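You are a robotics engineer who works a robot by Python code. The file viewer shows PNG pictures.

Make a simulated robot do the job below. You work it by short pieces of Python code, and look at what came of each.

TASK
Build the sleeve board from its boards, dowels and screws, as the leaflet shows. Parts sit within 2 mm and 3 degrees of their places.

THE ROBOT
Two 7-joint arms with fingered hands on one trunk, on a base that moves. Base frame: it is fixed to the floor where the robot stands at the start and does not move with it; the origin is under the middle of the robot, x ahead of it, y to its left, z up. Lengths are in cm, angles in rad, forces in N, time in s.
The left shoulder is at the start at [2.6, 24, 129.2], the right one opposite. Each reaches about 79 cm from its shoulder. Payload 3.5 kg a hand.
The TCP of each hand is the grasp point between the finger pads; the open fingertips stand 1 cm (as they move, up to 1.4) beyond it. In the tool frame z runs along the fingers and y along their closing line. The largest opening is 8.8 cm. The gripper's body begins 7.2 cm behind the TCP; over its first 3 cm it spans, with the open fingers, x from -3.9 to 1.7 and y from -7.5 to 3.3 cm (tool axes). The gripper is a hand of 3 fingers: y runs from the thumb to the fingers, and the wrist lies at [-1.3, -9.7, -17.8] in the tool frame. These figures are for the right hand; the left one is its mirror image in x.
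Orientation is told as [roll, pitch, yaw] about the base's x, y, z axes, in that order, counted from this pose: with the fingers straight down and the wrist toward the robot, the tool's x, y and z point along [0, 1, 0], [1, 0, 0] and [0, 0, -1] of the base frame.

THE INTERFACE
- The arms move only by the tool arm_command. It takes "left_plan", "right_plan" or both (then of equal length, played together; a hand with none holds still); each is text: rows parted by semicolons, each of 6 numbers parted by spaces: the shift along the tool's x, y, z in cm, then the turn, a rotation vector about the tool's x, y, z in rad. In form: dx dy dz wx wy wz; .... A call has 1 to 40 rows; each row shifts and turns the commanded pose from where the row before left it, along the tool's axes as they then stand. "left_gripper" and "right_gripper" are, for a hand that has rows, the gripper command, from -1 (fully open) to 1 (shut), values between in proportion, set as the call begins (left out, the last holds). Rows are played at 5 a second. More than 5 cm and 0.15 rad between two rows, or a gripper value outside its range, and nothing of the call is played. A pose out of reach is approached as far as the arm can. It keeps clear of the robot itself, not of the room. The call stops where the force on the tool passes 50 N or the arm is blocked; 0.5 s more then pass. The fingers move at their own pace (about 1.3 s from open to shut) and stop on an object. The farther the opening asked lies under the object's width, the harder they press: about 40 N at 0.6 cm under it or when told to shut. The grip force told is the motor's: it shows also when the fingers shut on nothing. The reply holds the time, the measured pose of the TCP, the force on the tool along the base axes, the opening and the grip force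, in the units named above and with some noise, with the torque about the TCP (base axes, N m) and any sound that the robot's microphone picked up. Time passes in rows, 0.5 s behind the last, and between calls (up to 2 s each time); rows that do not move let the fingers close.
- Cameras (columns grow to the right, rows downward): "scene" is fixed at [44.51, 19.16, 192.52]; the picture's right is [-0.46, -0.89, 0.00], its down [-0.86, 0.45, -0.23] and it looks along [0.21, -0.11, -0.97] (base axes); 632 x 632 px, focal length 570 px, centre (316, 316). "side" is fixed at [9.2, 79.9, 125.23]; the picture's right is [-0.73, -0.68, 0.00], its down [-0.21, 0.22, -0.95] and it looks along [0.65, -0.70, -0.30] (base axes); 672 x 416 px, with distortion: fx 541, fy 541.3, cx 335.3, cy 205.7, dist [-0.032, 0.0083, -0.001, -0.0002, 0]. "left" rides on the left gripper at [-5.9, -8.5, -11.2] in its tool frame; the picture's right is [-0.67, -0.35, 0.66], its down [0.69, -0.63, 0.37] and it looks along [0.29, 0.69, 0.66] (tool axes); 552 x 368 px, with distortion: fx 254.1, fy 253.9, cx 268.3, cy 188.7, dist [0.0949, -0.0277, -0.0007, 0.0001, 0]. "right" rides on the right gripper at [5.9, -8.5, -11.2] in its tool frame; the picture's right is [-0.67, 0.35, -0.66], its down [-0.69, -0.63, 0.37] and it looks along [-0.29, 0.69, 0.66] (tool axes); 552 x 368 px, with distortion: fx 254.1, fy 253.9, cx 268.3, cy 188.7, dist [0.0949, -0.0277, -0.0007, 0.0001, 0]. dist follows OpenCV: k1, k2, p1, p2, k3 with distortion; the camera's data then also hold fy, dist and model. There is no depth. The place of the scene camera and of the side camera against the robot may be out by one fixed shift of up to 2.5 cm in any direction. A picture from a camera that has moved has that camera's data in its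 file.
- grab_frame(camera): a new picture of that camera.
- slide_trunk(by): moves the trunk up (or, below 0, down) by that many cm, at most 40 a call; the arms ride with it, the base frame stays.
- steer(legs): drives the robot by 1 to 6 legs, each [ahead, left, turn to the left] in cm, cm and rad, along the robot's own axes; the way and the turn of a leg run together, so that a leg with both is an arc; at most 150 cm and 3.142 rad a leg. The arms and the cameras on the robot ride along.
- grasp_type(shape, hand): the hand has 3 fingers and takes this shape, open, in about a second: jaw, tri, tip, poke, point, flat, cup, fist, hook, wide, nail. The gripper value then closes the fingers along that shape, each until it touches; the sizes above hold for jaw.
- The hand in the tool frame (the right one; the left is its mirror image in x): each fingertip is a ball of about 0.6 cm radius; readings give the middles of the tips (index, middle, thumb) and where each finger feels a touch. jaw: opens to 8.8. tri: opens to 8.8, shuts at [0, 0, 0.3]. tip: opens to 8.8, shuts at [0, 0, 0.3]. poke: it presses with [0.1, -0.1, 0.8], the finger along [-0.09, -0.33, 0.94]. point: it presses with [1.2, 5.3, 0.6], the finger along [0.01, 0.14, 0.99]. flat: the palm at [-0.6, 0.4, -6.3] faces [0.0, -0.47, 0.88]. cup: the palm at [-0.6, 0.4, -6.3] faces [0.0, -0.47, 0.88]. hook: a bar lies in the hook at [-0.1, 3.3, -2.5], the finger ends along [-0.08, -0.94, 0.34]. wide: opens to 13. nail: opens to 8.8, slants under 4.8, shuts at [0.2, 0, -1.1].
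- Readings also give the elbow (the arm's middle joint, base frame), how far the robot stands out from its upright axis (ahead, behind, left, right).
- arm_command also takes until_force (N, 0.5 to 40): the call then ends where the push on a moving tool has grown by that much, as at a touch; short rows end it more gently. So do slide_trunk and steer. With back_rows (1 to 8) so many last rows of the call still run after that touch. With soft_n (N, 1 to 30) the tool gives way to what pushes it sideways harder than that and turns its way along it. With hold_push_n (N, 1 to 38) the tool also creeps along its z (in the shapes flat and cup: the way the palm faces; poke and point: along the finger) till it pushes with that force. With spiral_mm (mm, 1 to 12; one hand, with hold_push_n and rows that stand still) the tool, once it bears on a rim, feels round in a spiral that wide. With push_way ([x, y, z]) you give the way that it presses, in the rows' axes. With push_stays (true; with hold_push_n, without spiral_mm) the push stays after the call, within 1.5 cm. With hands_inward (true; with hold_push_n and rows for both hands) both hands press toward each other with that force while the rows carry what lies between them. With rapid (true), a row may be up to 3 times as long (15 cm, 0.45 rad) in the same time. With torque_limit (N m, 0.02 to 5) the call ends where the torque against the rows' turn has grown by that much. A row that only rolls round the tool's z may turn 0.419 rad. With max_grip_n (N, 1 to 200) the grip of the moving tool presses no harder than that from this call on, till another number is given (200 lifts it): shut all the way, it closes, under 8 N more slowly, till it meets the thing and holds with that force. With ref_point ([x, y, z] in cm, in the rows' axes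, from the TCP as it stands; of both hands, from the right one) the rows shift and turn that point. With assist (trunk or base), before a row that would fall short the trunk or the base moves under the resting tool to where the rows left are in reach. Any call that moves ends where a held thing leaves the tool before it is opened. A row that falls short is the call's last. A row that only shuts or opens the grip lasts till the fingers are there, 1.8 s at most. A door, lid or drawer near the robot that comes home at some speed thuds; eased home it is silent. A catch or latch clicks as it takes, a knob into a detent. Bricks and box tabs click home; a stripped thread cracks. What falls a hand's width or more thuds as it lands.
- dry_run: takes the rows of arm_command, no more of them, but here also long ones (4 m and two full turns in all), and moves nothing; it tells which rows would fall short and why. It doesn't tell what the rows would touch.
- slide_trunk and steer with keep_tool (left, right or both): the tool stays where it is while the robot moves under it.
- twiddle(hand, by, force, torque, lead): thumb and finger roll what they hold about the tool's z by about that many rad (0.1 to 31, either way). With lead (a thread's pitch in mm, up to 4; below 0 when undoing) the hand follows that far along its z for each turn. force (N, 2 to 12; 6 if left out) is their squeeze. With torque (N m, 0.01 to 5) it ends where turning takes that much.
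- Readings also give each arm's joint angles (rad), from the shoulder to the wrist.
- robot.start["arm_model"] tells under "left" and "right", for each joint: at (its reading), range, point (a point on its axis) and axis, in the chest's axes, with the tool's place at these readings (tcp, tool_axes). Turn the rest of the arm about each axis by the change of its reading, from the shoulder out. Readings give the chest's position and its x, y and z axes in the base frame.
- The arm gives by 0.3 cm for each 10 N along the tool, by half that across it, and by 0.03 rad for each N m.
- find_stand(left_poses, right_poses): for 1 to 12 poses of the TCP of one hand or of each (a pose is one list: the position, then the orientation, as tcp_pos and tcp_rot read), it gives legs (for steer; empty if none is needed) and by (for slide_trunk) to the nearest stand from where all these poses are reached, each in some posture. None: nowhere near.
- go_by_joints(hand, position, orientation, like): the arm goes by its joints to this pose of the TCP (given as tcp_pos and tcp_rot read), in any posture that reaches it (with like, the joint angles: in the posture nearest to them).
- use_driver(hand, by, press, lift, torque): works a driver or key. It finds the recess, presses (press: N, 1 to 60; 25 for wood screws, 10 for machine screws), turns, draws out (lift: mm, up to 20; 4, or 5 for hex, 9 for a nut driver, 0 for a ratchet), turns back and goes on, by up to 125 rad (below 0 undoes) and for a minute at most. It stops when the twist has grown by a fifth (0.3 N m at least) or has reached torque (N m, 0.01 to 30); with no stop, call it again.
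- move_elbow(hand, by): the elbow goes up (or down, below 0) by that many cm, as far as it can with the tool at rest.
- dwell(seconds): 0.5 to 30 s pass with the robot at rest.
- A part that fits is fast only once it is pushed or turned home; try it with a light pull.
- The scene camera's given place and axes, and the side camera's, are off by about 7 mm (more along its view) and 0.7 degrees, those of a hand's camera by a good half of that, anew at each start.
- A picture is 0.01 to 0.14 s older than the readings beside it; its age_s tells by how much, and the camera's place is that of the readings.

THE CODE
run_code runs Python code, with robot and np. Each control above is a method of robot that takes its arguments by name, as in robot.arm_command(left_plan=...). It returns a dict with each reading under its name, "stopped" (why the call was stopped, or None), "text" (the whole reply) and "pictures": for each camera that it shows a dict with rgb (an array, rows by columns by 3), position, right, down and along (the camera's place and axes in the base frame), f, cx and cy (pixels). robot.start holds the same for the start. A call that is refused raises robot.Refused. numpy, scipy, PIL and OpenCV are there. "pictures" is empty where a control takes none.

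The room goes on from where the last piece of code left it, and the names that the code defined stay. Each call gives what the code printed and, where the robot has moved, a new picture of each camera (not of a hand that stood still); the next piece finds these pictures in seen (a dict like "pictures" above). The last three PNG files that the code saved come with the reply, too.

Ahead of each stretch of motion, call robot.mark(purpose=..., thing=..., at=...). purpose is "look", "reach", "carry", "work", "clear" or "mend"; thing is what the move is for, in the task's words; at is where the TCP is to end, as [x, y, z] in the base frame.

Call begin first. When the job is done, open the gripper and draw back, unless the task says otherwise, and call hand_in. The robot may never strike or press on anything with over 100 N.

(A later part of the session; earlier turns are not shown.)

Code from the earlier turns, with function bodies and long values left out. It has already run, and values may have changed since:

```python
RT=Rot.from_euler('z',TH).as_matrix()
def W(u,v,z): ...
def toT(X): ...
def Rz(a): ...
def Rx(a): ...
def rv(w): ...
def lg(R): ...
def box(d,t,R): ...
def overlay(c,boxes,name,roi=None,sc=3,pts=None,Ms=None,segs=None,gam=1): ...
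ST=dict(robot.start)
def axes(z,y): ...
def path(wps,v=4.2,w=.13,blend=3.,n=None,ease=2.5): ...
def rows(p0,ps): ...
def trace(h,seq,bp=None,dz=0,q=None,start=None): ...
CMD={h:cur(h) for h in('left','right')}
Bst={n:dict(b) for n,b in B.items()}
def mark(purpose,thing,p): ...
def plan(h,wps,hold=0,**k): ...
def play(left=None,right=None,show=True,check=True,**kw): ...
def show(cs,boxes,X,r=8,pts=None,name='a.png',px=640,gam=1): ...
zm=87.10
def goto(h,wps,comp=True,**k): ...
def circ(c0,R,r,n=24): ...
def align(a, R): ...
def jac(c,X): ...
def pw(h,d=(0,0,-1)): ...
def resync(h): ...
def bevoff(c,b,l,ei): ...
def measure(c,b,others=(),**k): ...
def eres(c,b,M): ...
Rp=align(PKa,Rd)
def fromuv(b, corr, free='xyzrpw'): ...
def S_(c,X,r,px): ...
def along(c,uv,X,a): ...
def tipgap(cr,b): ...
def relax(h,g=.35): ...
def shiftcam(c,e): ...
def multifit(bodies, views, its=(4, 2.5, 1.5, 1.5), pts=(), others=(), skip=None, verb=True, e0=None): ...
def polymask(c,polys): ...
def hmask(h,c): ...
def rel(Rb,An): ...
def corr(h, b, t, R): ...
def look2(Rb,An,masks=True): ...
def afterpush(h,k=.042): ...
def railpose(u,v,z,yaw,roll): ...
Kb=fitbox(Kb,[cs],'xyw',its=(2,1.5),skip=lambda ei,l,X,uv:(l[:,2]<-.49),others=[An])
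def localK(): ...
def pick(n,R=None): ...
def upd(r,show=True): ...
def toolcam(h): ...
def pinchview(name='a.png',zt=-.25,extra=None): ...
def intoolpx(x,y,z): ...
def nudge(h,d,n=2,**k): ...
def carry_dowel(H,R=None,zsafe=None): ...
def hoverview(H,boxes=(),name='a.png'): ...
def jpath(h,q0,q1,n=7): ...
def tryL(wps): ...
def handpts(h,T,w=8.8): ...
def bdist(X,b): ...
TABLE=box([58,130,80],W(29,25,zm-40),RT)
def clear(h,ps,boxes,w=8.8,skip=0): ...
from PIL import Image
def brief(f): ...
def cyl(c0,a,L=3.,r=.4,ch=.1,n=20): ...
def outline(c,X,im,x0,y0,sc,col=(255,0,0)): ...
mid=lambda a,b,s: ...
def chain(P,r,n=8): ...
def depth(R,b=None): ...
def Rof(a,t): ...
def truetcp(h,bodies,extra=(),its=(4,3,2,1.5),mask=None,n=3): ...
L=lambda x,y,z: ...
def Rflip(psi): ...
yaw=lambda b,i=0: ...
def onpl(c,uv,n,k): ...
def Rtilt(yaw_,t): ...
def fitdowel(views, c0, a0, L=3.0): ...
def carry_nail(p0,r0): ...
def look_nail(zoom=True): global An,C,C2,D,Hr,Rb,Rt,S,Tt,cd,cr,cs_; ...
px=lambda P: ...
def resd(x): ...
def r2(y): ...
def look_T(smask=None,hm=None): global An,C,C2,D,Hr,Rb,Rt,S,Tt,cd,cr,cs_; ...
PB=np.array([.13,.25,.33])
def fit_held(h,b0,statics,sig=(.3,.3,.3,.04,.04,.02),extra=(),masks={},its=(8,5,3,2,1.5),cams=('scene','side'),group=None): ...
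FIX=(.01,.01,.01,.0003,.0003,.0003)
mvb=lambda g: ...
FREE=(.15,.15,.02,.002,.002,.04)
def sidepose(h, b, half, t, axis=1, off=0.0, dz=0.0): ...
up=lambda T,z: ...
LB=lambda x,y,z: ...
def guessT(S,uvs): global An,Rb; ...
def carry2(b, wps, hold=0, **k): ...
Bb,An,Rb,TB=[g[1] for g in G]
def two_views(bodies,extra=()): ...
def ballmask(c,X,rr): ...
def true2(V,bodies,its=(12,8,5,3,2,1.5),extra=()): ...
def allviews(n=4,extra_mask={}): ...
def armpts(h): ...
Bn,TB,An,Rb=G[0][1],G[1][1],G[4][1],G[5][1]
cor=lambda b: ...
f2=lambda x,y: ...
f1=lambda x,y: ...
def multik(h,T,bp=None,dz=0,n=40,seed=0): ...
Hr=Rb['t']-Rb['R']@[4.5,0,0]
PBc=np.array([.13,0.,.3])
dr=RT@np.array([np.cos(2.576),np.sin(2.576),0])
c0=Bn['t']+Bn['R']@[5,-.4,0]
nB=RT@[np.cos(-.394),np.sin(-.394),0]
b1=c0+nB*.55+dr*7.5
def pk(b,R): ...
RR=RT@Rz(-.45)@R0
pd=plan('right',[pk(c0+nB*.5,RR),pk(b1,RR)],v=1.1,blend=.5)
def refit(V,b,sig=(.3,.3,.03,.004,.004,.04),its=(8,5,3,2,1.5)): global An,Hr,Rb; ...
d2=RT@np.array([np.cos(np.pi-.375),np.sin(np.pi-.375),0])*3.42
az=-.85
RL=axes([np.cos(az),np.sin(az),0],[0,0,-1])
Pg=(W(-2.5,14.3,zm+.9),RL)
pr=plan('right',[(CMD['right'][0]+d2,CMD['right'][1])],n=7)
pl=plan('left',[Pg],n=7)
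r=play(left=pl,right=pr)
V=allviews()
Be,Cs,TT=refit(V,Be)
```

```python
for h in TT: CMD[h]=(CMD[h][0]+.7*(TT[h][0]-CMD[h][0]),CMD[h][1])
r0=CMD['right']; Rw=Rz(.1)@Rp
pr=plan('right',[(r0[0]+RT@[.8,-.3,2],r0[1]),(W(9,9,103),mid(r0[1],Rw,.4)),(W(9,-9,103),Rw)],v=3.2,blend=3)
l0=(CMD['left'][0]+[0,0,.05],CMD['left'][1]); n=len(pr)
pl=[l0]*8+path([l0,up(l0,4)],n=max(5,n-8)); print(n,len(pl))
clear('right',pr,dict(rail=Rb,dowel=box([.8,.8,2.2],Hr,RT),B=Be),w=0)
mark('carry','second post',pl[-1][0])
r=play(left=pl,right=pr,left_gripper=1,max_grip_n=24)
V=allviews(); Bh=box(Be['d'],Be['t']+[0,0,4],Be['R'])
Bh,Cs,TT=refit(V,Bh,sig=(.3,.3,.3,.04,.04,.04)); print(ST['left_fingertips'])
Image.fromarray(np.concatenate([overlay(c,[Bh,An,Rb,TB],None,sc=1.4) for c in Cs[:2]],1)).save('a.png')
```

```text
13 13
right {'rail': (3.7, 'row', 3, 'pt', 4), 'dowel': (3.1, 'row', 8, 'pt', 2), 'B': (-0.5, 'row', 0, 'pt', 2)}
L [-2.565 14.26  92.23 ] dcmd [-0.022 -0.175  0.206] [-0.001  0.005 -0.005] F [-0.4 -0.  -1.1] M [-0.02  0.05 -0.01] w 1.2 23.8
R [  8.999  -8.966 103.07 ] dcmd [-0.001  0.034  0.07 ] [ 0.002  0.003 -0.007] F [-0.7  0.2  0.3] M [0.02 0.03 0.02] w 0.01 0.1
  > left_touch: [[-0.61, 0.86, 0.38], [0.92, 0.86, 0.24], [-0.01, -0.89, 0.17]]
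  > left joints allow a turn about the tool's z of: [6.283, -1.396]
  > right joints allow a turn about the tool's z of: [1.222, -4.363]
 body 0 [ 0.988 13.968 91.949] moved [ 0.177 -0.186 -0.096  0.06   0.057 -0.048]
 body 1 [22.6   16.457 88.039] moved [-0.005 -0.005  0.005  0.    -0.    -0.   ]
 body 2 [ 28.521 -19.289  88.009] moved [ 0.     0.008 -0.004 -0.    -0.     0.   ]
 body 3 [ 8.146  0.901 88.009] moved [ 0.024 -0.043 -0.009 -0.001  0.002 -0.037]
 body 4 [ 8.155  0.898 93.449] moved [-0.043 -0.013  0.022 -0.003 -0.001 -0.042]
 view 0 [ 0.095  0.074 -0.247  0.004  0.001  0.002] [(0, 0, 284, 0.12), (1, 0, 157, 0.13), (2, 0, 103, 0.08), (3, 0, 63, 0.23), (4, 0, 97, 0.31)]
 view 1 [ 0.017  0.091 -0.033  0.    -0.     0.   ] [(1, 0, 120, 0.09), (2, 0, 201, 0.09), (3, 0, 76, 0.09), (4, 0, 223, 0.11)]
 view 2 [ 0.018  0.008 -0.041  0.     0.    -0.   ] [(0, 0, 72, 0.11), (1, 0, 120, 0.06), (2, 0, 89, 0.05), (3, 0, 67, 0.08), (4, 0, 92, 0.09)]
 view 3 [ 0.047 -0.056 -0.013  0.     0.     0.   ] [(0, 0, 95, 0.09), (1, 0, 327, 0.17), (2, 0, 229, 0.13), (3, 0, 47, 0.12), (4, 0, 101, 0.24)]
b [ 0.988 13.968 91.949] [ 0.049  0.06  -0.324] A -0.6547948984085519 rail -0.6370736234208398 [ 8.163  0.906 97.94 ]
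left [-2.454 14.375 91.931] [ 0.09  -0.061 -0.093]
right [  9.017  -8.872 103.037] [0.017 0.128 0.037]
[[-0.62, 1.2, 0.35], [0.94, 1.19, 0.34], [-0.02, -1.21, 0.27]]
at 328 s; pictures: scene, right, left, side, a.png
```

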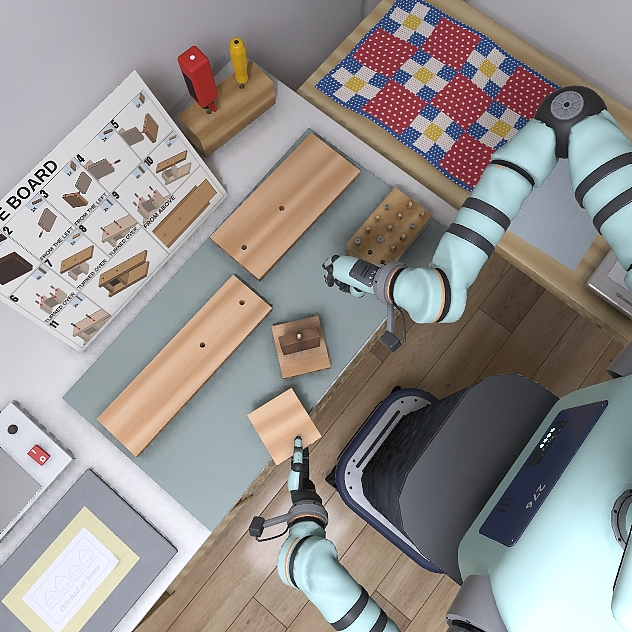

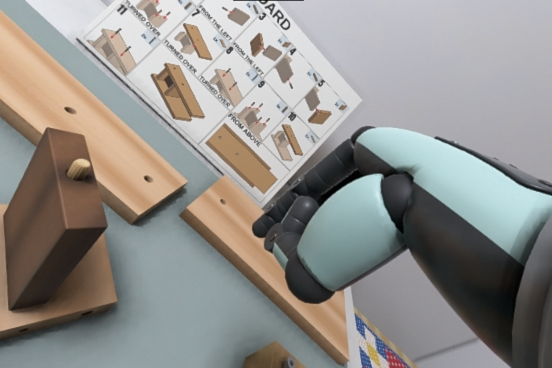

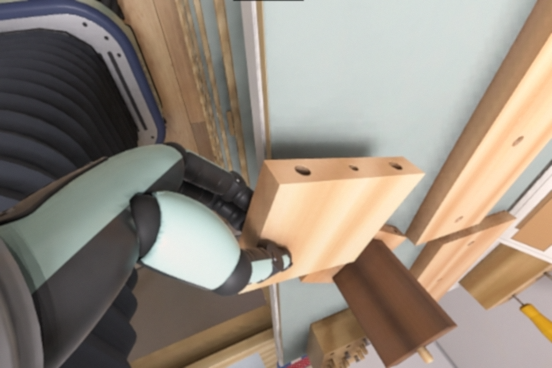

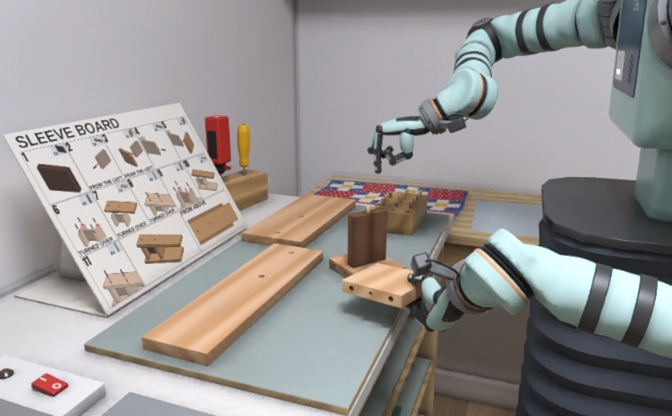

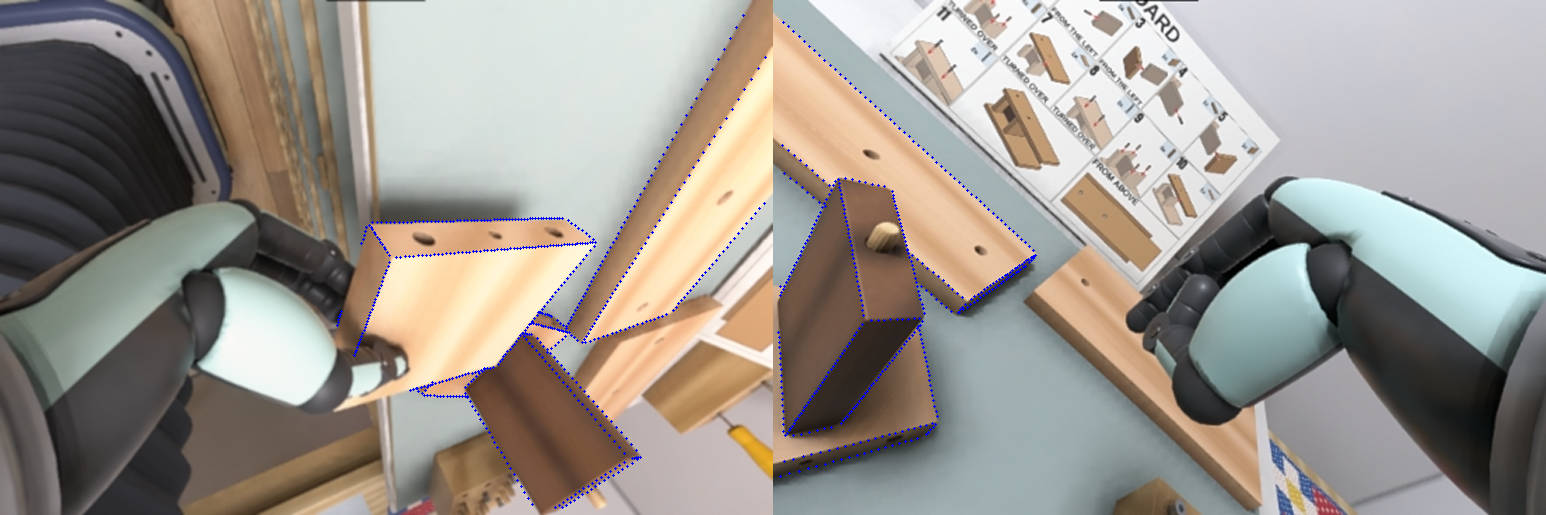

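```python
for h in TT: CMD[h]=(CMD[h][0]+.7*(TT[h][0]-CMD[h][0]),CMD[h][1])
Rg=RT@Rz(-.68); tg=np.r_[Hr[:2],100.4]
Pt=corr('left',Bh,tg,Rg); l0=CMD['left']
pl=plan('left',[(l0[0]+(Pt[0]-l0[0])*[.2,.2,0]+[0,0,9.2],mid(l0[1],Pt[1],.5)),up(Pt,.9),Pt],v=2.6,blend=3)
print(len(pl)); clear('left',pl,dict(rail=Rb),w=1.2)
mark('carry','second post',Pt[0])
r=play(left=pl)
V=allviews(); Bh=box(Bh['d'],tg,Rg)
Bh,Cs,TT=refit(V,Bh,sig=(.3,.3,.3,.04,.04,.04)); print(ST['left_fingertips'],ST['clock'])
Image.fromarray(np.concatenate([overlay(c,[Bh,An,Rb,TB],None,sc=1.4) for c in Cs[:2]],1)).save('a.png')
```

```text
11
left {'rail': (1.6, 'row', 10, 'pt', 0)}
L [  4.808   2.542 100.54 ] dcmd [-0.254  0.036  0.33 ] [0.002 0.004 0.003] F [ 0.2  0.2 -0.8] M [-0.    0.04  0.  ] w 1.17 23.8
R [  8.973  -8.976 103.1  ] dcmd [-0.039 -0.066  0.074] [ 0.002  0.003 -0.007] F [-0.4 -0.3  0. ] M [0.02 0.   0.02] w 0.01 0.1
  > left_touch: [[-0.46, 0.89, 0.39], [0.93, 0.76, 0.3], [-0.06, -1.02, 0.18]]
  > left joints allow a turn about the tool's z of: [6.283, -0.175]
 body 0 [  8.103   0.916 100.227] moved [-0.06   0.01  -0.173 -0.025  0.082 -0.009]
 body 1 [22.6   16.457 88.045] moved [-0.005 -0.005  0.012 -0.    -0.    -0.   ]
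 body 2 [ 28.52  -19.289  88.002] moved [-0.     0.008 -0.01  -0.    -0.     0.   ]
 body 3 [ 8.2    0.889 87.997] moved [ 0.054 -0.013 -0.012  0.001 -0.001 -0.001]
 body 4 [ 8.157  0.894 93.474] moved [ 0.003 -0.004  0.025 -0.003 -0.002 -0.008]
 view 0 [ 0.19  -0.061 -0.285  0.004 -0.003 -0.   ] [(0, 0, 272, 0.12), (1, 0, 82, 0.17), (2, 0, 209, 0.11), (3, 0, 160, 0.11), (4, 0, 123, 0.16)]
 view 1 [ 0.083  0.124 -0.119 -0.001 -0.001 -0.001] [(0, 0, 220, 0.09), (1, 0, 25, 0.03), (2, 0, 176, 0.12), (3, 0, 66, 0.09), (4, 0, 121, 0.15)]
 view 2 [ 0.006  0.015 -0.036  0.    -0.    -0.   ] [(0, 0, 52, 0.09), (1, 0, 121, 0.03), (2, 0, 89, 0.05), (3, 0, 12, 0.19)]
 view 3 [ 0.059 -0.064 -0.016  0.     0.     0.   ] [(0, 0, 65, 0.11), (1, 0, 326, 0.16), (2, 0, 192, 0.12), (3, 0, 120, 0.08), (4, 0, 71, 0.28)]
b [  8.103   0.916 100.227] [-0.052  0.07  -0.689] A -0.6562196429418515 rail -0.645046464853614 [ 8.155  0.915 97.94 ]
left [  5.017   2.513 100.197] [-0.044  0.007 -0.013]
right [  9.057  -8.873 102.993] [ 0.045  0.037 -0.033]
[[-0.36, 1.2, 0.43], [0.91, 1.12, 0.32], [-0.25, -1.34, 0.17]] 330.6
at 331 s; pictures: scene, left, side, a.png
```

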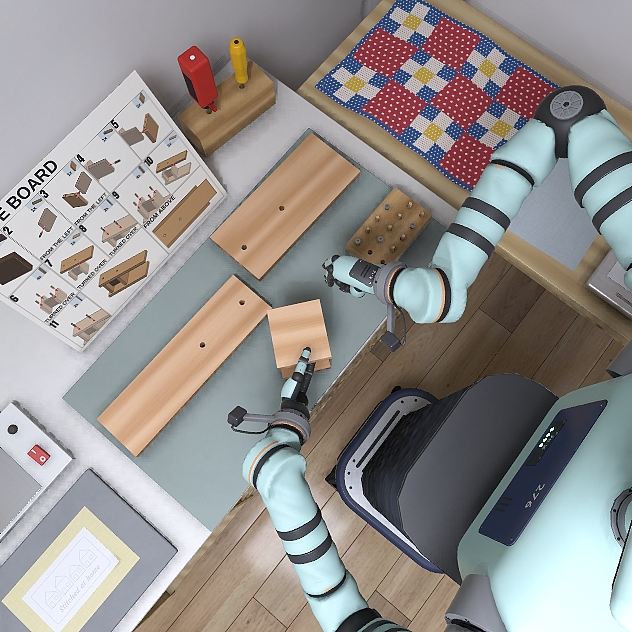

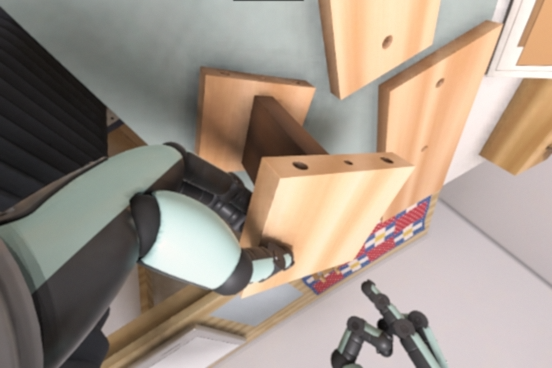

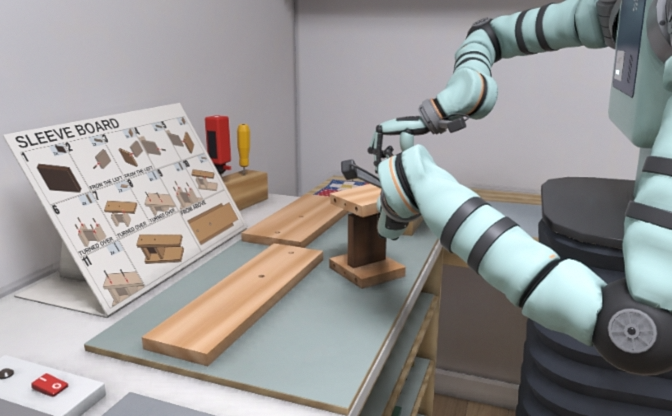

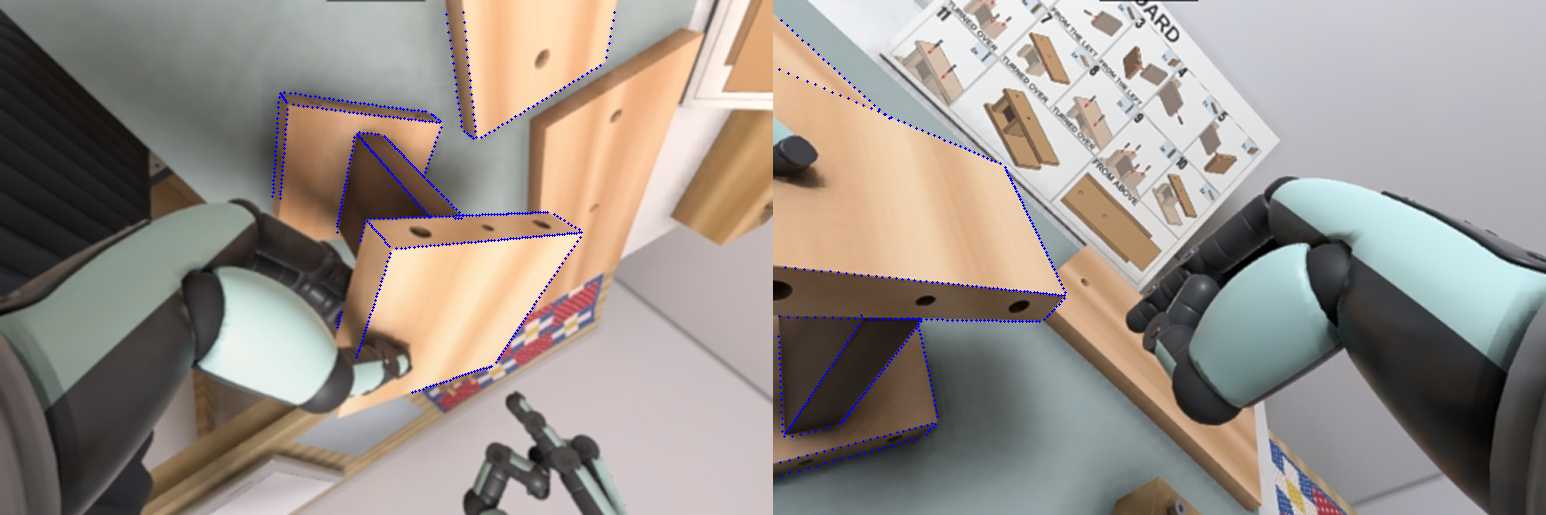

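```python
CMD['left']=(CMD['left'][0]+.7*(TT['left'][0]-CMD['left'][0]),CMD['left'][1])
tilt=np.cross([0,0,1],Bh['R'][:,2]); print(tilt@RT)
Rg=rv(-.25*tilt)@RT@Rz(-.648); tg=np.r_[Hr[:2],100.2]
Pt=corr('left',Bh,tg,Rg)
pl=[(CMD['left'][0]+.6*(Pt[0]-CMD['left'][0]),mid(CMD['left'][1],Pt[1],.6)),Pt,up(Pt,-.2),up(Pt,-.45),up(Pt,-.68)]
mark('carry','second post',pl[-1][0])
r=play(left=pl,check=False)
V=allviews(); Bh=box(Bh['d'],tg-[0,0,.68],RT@Rz(-.648))
Bh,Cs,TT=refit(V,Bh,sig=(.3,.3,.3,.04,.04,.04)); print(ST['left_fingertips'],ST['clock'])
Image.fromarray(np.concatenate([overlay(c,[Bh,An,Rb,TB],None,sc=1.4) for c in Cs[:2]],1)).save('a.png')
show([Cs[3]],[Bh,An,Rb],Hr,r=7,name='b.png')
```

```text
[-0.025  0.082  0.   ]
L [ 4.815  2.278 99.43 ] dcmd [-0.221 -0.108  0.203] [ 0.001  0.007 -0.001] F [-0.3  0.7  0.9] M [ 0.    0.03 -0.01] w 1.13 24.2
R [  8.905  -8.882 103.15 ] dcmd [-0.107  0.028  0.124] [ 0.002  0.001 -0.007] F [0.3 0.2 0.9] M [-0.01  0.   -0.04] w 0.01 0.1
  > left_touch: [[-0.5, 0.93, 0.32], [0.87, 0.8, 0.33], [-0.11, -1.0, 0.21]]
  > left joints allow a turn about the tool's z of: [6.283, -0.349]
 body 0 [ 8.229  0.903 99.449] moved [ 0.074 -0.012 -0.071 -0.005 -0.017  0.008]
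 body 1 [22.601 16.455 88.047] moved [-0.004 -0.007  0.014 -0.    -0.     0.   ]
 body 2 [ 28.52  -19.291  88.004] moved [-0.001  0.006 -0.009 -0.    -0.     0.   ]
 body 3 [ 8.248  0.887 87.984] moved [ 0.048 -0.002 -0.013  0.002  0.001 -0.002]
 body 4 [ 8.22   0.899 93.482] moved [ 0.062  0.005  0.007 -0.     0.     0.005]
 view 0 [ 0.26   0.034 -0.272  0.003 -0.004  0.002] [(0, 0, 277, 0.11), (1, 0, 90, 0.13), (2, 0, 193, 0.09), (3, 0, 150, 0.12), (4, 0, 109, 0.18)]
 view 1 [ 0.158  0.069 -0.252 -0.002 -0.001 -0.002] [(0, 0, 206, 0.09), (1, 0, 28, 0.03), (2, 0, 181, 0.12), (3, 0, 64, 0.14), (4, 0, 104, 0.09)]
 view 2 [ 0.014  0.024 -0.041  0.    -0.    -0.   ] [(0, 0, 77, 0.11), (1, 0, 119, 0.04), (2, 0, 89, 0.05), (3, 0, 12, 0.31)]
 view 3 [ 0.025 -0.017  0.02   0.     0.    -0.   ] [(0, 0, 71, 0.29), (1, 0, 326, 0.18), (2, 0, 185, 0.15), (3, 0, 112, 0.26), (4, 0, 61, 0.26)]
b [ 8.229  0.903 99.449] [ 0.    -0.018 -0.64 ] A -0.6585869119413755 rail -0.6398846344527245 [ 8.218  0.922 97.94 ]
left [ 5.129  2.333 99.123] [ 0.093 -0.053 -0.103]
right [  9.062  -8.852 102.918] [ 0.05   0.058 -0.108]
[[-0.36, 1.2, 0.43], [0.98, 1.09, 0.32], [-0.14, -1.31, 0.21]] 331.9
at 333 s; pictures: scene, left, side, a.png, b.png
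```

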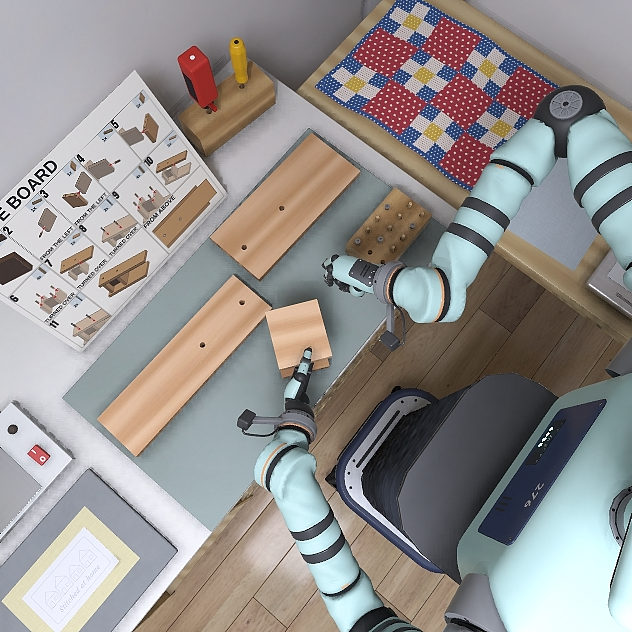

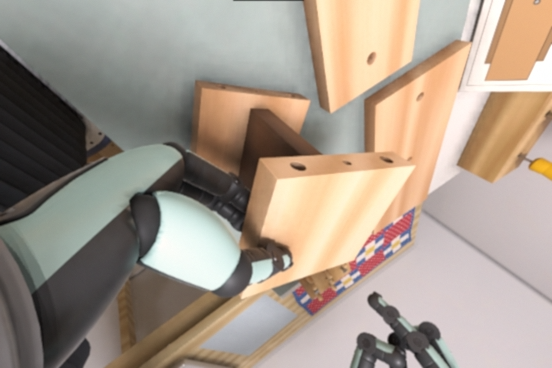

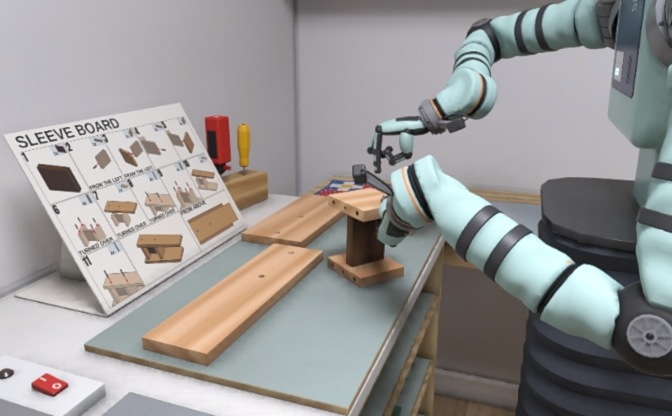

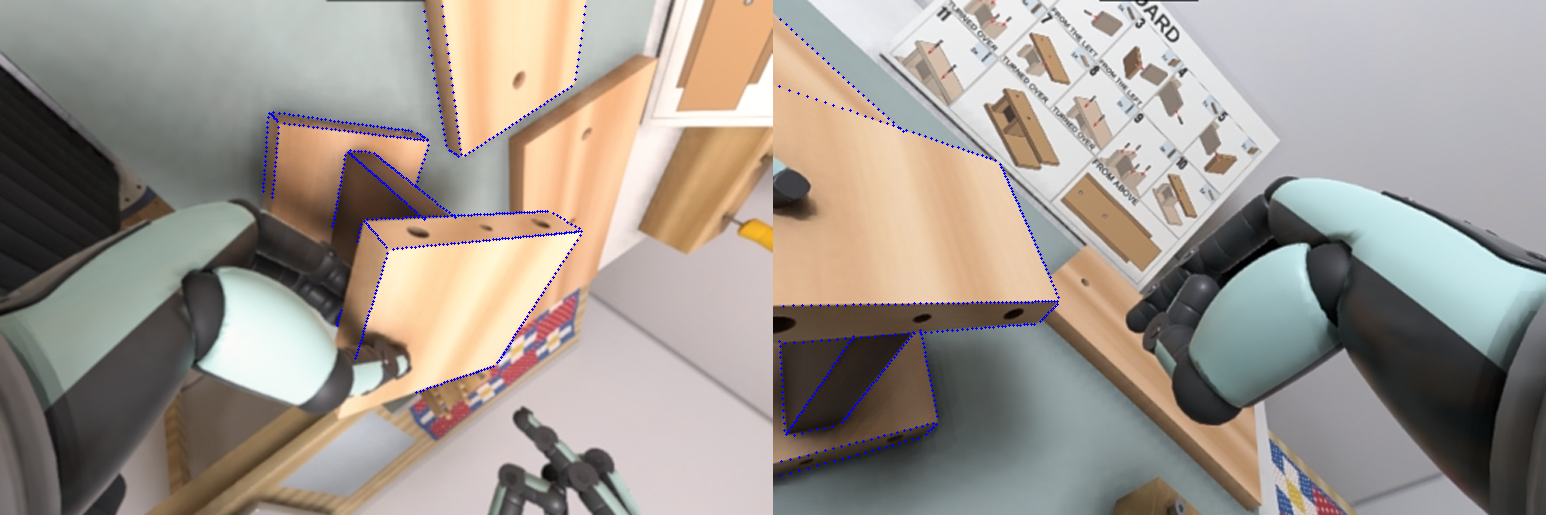

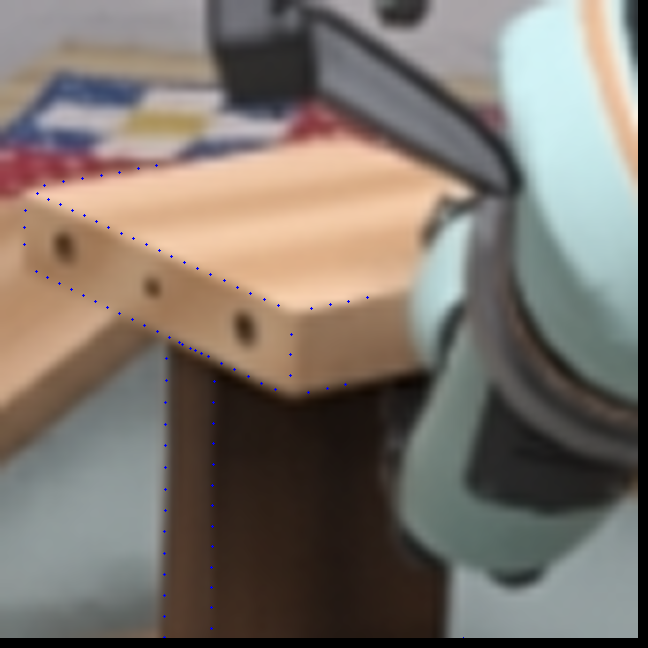

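```python
for h in TT: CMD[h]=(CMD[h][0]+.5*(TT[h][0]-CMD[h][0]),CMD[h][1])
top=np.r_[(Bh['t'][:2]+Hr[:2])/2,100.35]
Pk=(top+[0,0,.65]-Rw@PB,Rw)
pr=plan('right',[up(Pk,1.6),up(Pk,.3)],v=2.6,blend=1.5); n=len(pr)
l0=CMD['left']; pl=[l0]*n
for zr,zl in((-.1,0),(-.45,-.05),(-.8,-.2),(-1.15,-.38),(-1.45,-.52),(-1.7,-.6),(-1.8,-.6),(-1.8,-.6),(-1.8,-.6)):
    pr.append(up(Pk,zr)); pl.append(up(l0,zl))
mark('work','second post',pr[-1][0])
r=play(left=pl,right=pr); print(ST.get('right_mean force'),ST.get('left_mean force'))
V=allviews(); Bh=box(Bh['d'],np.r_[Hr[:2],98.84],RT@Rz(-.64))
Bh,Cs,TT=refit(V,Bh,sig=(.2,.2,.3,.02,.02,.04)); print(ST['left_fingertips'],ST['clock'])
Image.fromarray(np.concatenate([overlay(c,[Bh,An,Rb,TB],None,sc=1.4) for c in Cs[:2]],1)).save('a.png')
```

```text
L [ 4.875  2.393 98.84 ] dcmd [-0.207  0.034  0.265] [ 0.     0.004 -0.003] F [-1.8  4.6  0. ] M [0.02 0.15 0.02] w 1.16 23.6
R [  7.856   0.485 100.44 ] dcmd [-0.042 -0.239  1.024] [ 0.002 -0.013 -0.009] F [ 5.7 -7.4 23.2] M [ 0.01 -0.09 -0.03] w 0.01 0.0
  > left_touch: [[-0.56, 0.88, 0.41], [0.83, 0.7, 0.25], [-0.16, -1.0, 0.09]]
  > right_touch: [[0.33, 0.0, 0.81], -, -]
  > left joints allow a turn about the tool's z of: [6.283, -1.396]
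  > right joints allow a turn about the tool's z of: [1.047, -4.014]
[0.26, 2.1, 23.09] [0.47, 0.78, -1.08]
 body 0 [ 8.192  1.074 98.784] moved [-0.026  0.152 -0.056 -0.006 -0.006  0.026]
 body 1 [22.6   16.455 88.046] moved [-0.005 -0.007  0.013 -0.    -0.    -0.   ]
 body 2 [ 28.52  -19.288  88.006] moved [-0.     0.009 -0.007 -0.    -0.     0.   ]
 body 3 [ 8.227  1.044 87.995] moved [-0.022  0.157  0.011 -0.001 -0.002  0.015]
 body 4 [ 8.169  1.053 93.467] moved [-0.05   0.154 -0.015 -0.    -0.     0.023]
 view 0 [ 0.043 -0.012 -0.294  0.004 -0.002  0.004] [(0, 0, 230, 0.12), (1, 0, 92, 0.26), (2, 0, 191, 0.06), (3, 0, 148, 0.11), (4, 0, 106, 0.11)]
 view 1 [ 0.089  0.005 -0.032  0.003 -0.     0.001] [(0, 0, 87, 0.1), (1, 0, 65, 0.04), (2, 0, 99, 0.1), (3, 0, 35, 0.08), (4, 0, 22, 0.18)]
 view 2 [ 0.015  0.008 -0.039  0.     0.    -0.   ] [(0, 0, 51, 0.06), (1, 0, 118, 0.03), (2, 0, 89, 0.05), (3, 0, 11, 0.13)]
 view 3 [ 0.059 -0.069 -0.019  0.     0.     0.   ] [(0, 0, 71, 0.11), (1, 0, 326, 0.16), (2, 0, 185, 0.14), (3, 0, 118, 0.12), (4, 0, 57, 0.18)]
b [ 8.192  1.074 98.784] [-0.003 -0.008 -0.614] A -0.6440146697061139 rail -0.6169593667529121 [ 8.167  1.076 97.94 ]
left [ 4.996  2.412 98.496] [-0.086  0.052 -0.079]
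right [  7.952   0.527 100.4  ] [ 0.054 -0.197  0.984]
[[-0.62, 1.17, 0.37], [0.94, 1.13, 0.22], [-0.14, -1.31, 0.21]] 337.1
at 337 s; pictures: scene, right, left, side, a.png
```

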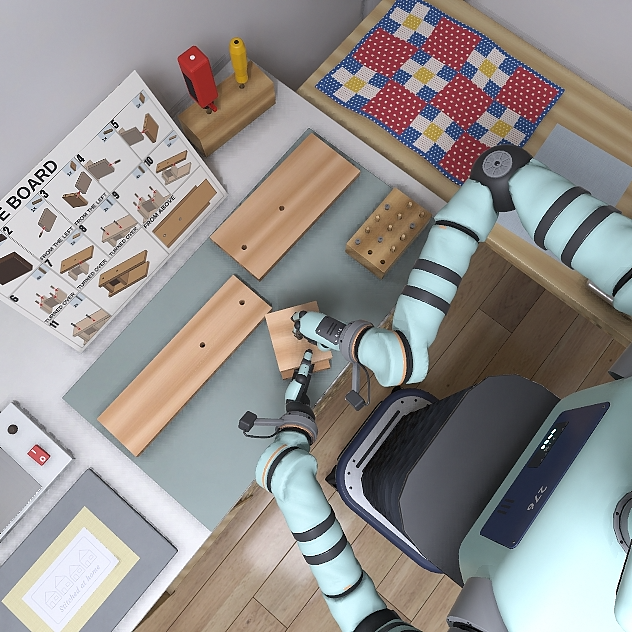

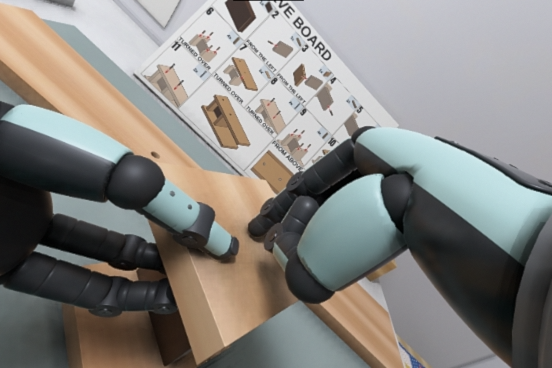

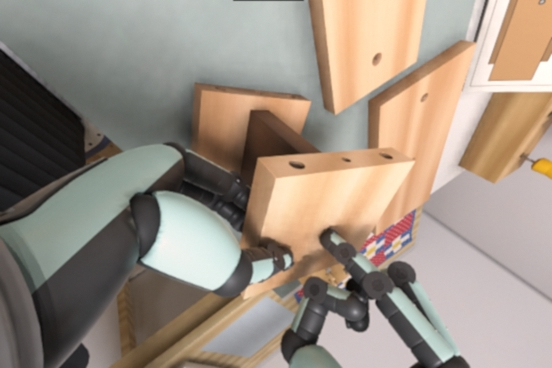

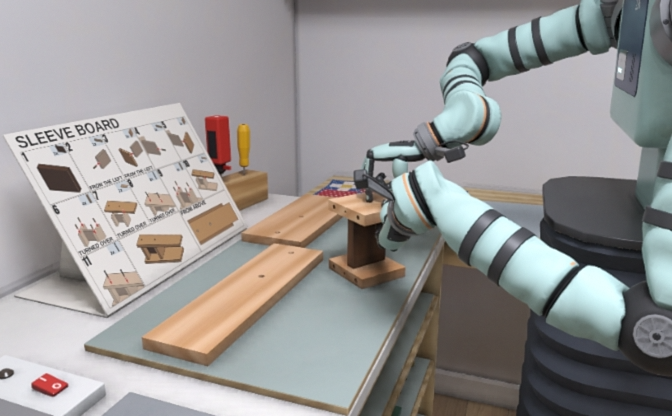

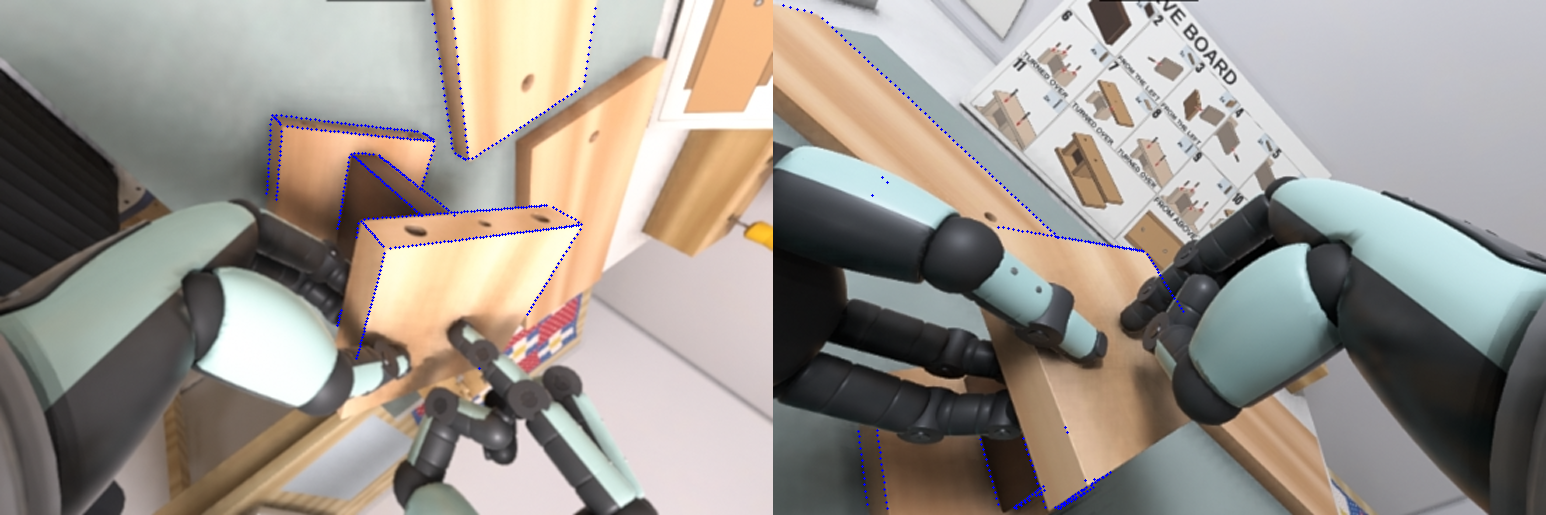

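```python
Bb=Bh; Hc=(An['t']+Bb['t'])/2; Hc=(Hc+Rb['t'])/2; Hc[2]=93.41; yH=-.617; RH=RT@Rz(yH)
print(toT(Hc))
def railgrip(t):
    z=RH@[0,np.cos(t),-np.sin(t)]; y=RH@[1,0,0]; R=np.c_[np.cross(y,z),y,z]; return Hc-R@[-.1,0,.3],R
Hf=W(7.5,4.9,zm+4.5); RHf=RT@Rz(-.035)@Rx(-np.pi/2)
def Hpath(n=14):
    out=[]
    for s in np.linspace(0,1,n+1)[1:]:
        a=np.pi/2*s; R=RT@Rz(yH+(-.035-yH)*s)@Rx(-a); p=Hc+(Hf-Hc)*s
        p[2]=zm+6.3*np.cos(a)+4.5*np.sin(a)+.9; out.append((p,R))
    return out
for t in(0,.15,.3):
    Pg=railgrip(t); Pp=(Pg[0]-Pg[1][:,2]*8,Pg[1]); r0=CMD['right']
    seq=[up(r0,3.2),(W(4,-7,102),mid(r0[1],Pg[1],.45)),Pp]
    pr=plan('right',seq,v=3.5,blend=2.5); pa=path([Pp,Pg],v=2.5)
    print(t,len(pr)); clear('right',pr[3:],dict(B=Bb,A=An,rail=Rb,K=Kb,mat=TABLE),w=0); clear('right',pa,dict(B=Bb,A=An,rail=Rb,mat=TABLE),w=4.5)
    ph=[(p+R@RH.T@(Pg[0]-Hc),R@RH.T@Pg[1]) for p,R in Hpath()]
    trace('right',[seq[1],Pp,Pg,ph[4],ph[9],ph[-1]])
    print(robot.dry_run(right_plan=rows(CMD['right'],pr[1::2]+[Pp,Pg]))['text'].split('\n')[0])
```

```text
[ 8.189  1.056 93.41 ]
0 15
right {'B': (1.6, 'row', 0, 'pt', 2), 'A': (4.5, 'row', 11, 'pt', 1), 'rail': (3.3, 'row', 0, 'pt', 2), 'K': (5.8, 'row', 11, 'pt', 10), 'mat': (4.1, 'row', 11, 'pt', 11)}
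right {'B': (3.0, 'row', 3, 'pt', 3), 'A': (2.8, 'row', 5, 'pt', 4), 'rail': (1.0, 'row', 5, 'pt', 7), 'mat': (2.5, 'row', 5, 'pt', 12)}
[ 0.76  0.93 -1.44  2.32 -0.02 -1.44  2.83] 0.00 0.000 elbow [-13. -44. 116.] wrist [-12. -16. 110.]
[-0.11  0.38 -0.76  1.74 -1.6  -0.56  3.  ] 2.20 0.686 elbow [-35. -34. 100.] wrist [-15. -15.  92.]
[ 0.04  0.17 -0.76  1.54 -1.57 -0.55  3.  ] 1.89 0.586 elbow [-30. -28.  99.] wrist [-10.  -9.  92.]
[ 0.25  0.32 -0.83  1.9  -0.04 -0.99  2.23] 0.00 0.000 elbow [-24. -32. 101.] wrist [ -7.  -8. 104.]
[ 0.51  0.23 -0.87  1.84  0.49 -1.63  1.95] 0.00 0.000 elbow [-16. -28. 103.] wrist [ -4.  -3. 111.]
[ 0.66  0.07 -0.95  1.59  0.61 -1.95  1.8 ] 0.00 0.000 elbow [-13. -22. 106.] wrist [ -2.   4. 111.]
right hand would fall short: row 9 (row 9: the arm would meet the robot's body; short by 4.9 cm and 0.0 rad; another posture of the arm reaches the last pose; with assist the robot looks for a place from which the rows are in reach)
0.15 14
right {'B': (1.6, 'row', 0, 'pt', 2), 'A': (5.4, 'row', 10, 'pt', 1), 'rail': (3.4, 'row', 0, 'pt', 2), 'K': (6.7, 'row', 10, 'pt', 10), 'mat': (6.1, 'row', 10, 'pt', 1)}
right {'B': (2.3, 'row', 5, 'pt', 5), 'A': (3.1, 'row', 5, 'pt', 1), 'rail': (1.0, 'row', 5, 'pt', 7), 'mat': (4.2, 'row', 5, 'pt', 12)}
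[ 0.79  0.91 -1.43  2.34  0.1  -1.52  2.79] 0.00 0.000 elbow [-13. -44. 116.] wrist [-12. -16. 111.]
[-0.15  0.35 -0.71  1.89 -1.09 -0.5   3.  ] 0.05 0.016 elbow [-36. -33. 100.] wrist [-15. -15.  96.]
[-0.04  0.09 -0.66  1.64 -1.18 -0.42  2.93] 0.00 0.000 elbow [-33. -25.  99.] wrist [-10.  -8.  95.]
[ 0.27  0.26 -0.8   1.92  0.1  -1.21  2.11] 0.00 0.000 elbow [-23. -30. 101.] wrist [ -7.  -7. 107.]
[ 0.49  0.1  -0.81  1.78  0.48 -1.82  1.86] 0.00 0.000 elbow [-17. -24. 103.] wrist [ -3.  -1. 112.]
[ 0.65 -0.04 -0.9   1.49  0.53 -2.08  1.73] 0.00 0.000 elbow [-14. -19. 105.] wrist [ -2.   7. 111.]
every row is in reach
0.3 13
right {'B': (1.6, 'row', 0, 'pt', 2), 'A': (6.4, 'row', 9, 'pt', 1), 'rail': (3.4, 'row', 9, 'pt', 0), 'K': (8.1, 'row', 9, 'pt', 10), 'mat': (7.3, 'row', 9, 'pt', 1)}
right {'B': (1.5, 'row', 4, 'pt', 5), 'A': (3.1, 'row', 5, 'pt', 1), 'rail': (1.0, 'row', 5, 'pt', 7), 'mat': (4.9, 'row', 5, 'pt', 1)}
[ 0.84  0.89 -1.44  2.35  0.23 -1.61  2.78] 0.00 0.000 elbow [-12. -43. 117.] wrist [-12. -15. 112.]
[ 0.12  0.58 -0.99  2.03 -0.61 -0.98  3.  ] 0.01 0.002 elbow [-28. -39. 103.] wrist [-14. -14. 100.]
[ 0.17  0.31 -0.92  1.74 -0.68 -0.86  2.9 ] 0.00 0.000 elbow [-26. -31. 100.] wrist [-10.  -8.  98.]
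[ 0.39  0.29 -0.87  1.92  0.25 -1.46  2.2 ] 0.00 0.000 elbow [-20. -30. 102.] wrist [ -6.  -5. 109.]
[ 0.59  0.08 -0.86  1.71  0.59 -2.    1.95] 0.00 0.000 elbow [-15. -23. 104.] wrist [ -3.   2. 113.]
[ 0.74 -0.08 -0.97  1.38  0.62 -2.21  1.81] 0.00 0.000 elbow [-13. -17. 107.] wrist [ -2.   9. 110.]
every row is in reach
at 337 s; pictures: scene, side
```

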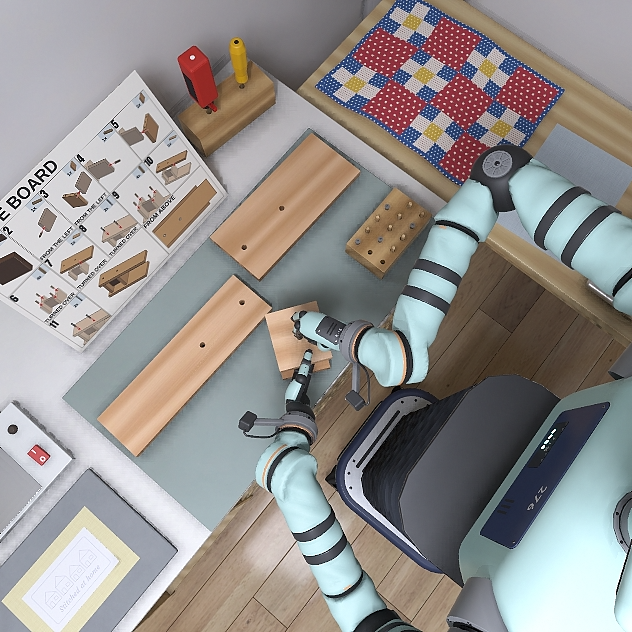

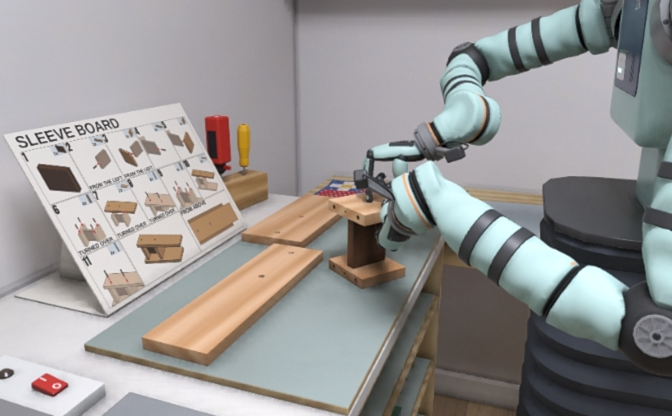

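```python
Pg=railgrip(.22); Pp=(Pg[0]-Pg[1][:,2]*7.5,Pg[1]); r0=CMD['right']
seq=[up(r0,3.2),(W(4.5,-6,102),mid(r0[1],Pg[1],.45)),Pp]
pr=plan('right',seq,v=3.5,blend=2.5)
mark('reach','rail',Pg[0])
r=play(right=pr)
upd(robot.grasp_type(shape='jaw',hand='right'),False)
V=allviews()
Bb,Cs,TT=refit(V,Bb,sig=(.2,.2,.1,.02,.02,.04)); print(ST['right_joint angles'])
Image.fromarray(np.concatenate([overlay(c,[Bb,An,Rb,TB],None,sc=1.4) for c in Cs[:2]],1)).save('a.png')
```

```text
L [ 4.863  2.16  98.79 ] dcmd [-0.22  -0.2    0.215] [ 0.     0.002 -0.001] F [ 1.9 -0.4  1.4] M [0.04 0.1  0.  ] w 1.15 24.0
R [ 3.632 -5.336 95.22 ] dcmd [-0.166 -0.202  0.01 ] [ 0.004  0.004 -0.003] F [-0.1 -0.3  0.5] M [-0.02  0.03  0.01] w 0.01 0.1
  > left_touch: [[-0.42, 0.87, 0.4], [0.96, 0.72, 0.29], [0.01, -1.03, 0.14]]
  > right joints allow a turn about the tool's z of: [1.571, -0.175]
 body 0 [ 8.269  0.854 98.847] moved [ 0.078 -0.22   0.063  0.007 -0.009 -0.016]
 body 1 [22.599 16.453 88.033] moved [-0.006 -0.009 -0.    -0.    -0.    -0.   ]
 body 2 [ 28.518 -19.283  88.001] moved [-0.002  0.014 -0.011 -0.    -0.     0.   ]
 body 3 [ 8.418  0.887 88.037] moved [ 0.192 -0.157  0.041  0.001 -0.005 -0.021]
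 body 4 [ 8.31   0.872 93.497] moved [ 0.141 -0.182  0.03   0.002 -0.004 -0.019]
 view 0 [ 0.274  0.11  -0.199  0.004 -0.002  0.004] [(0, 0, 269, 0.12), (1, 0, 92, 0.17), (2, 0, 207, 0.1), (3, 0, 150, 0.13), (4, 0, 101, 0.24)]
 view 1 [ 0.136  0.142 -0.176  0.001  0.003  0.001] [(0, 0, 213, 0.14), (1, 0, 129, 0.2), (2, 0, 175, 0.08), (3, 0, 118, 0.15), (4, 0, 87, 0.06)]
 view 2 [ 0.013  0.016 -0.044  0.     0.    -0.   ] [(0, 0, 75, 0.07), (1, 0, 119, 0.03), (2, 0, 90, 0.04), (3, 0, 15, 0.19)]
 view 3 [ 0.063 -0.08  -0.041  0.     0.     0.   ] [(0, 0, 69, 0.12), (1, 0, 326, 0.16), (2, 0, 188, 0.15), (3, 0, 114, 0.11), (4, 0, 60, 0.12)]
b [ 8.269  0.854 98.847] [ 0.006 -0.015 -0.629] A -0.664838337513582 rail -0.6361468005329973 [ 8.29   0.887 97.94 ]
left [ 5.185  2.312 98.535] [ 0.102 -0.047 -0.04 ]
right [ 3.732 -5.157 95.024] [-0.066 -0.023 -0.186]
[-0.007, 0.49, -0.885, 1.967, -0.822, -0.789, 3.016]
at 341 s; pictures: scene, right, side, a.png
```

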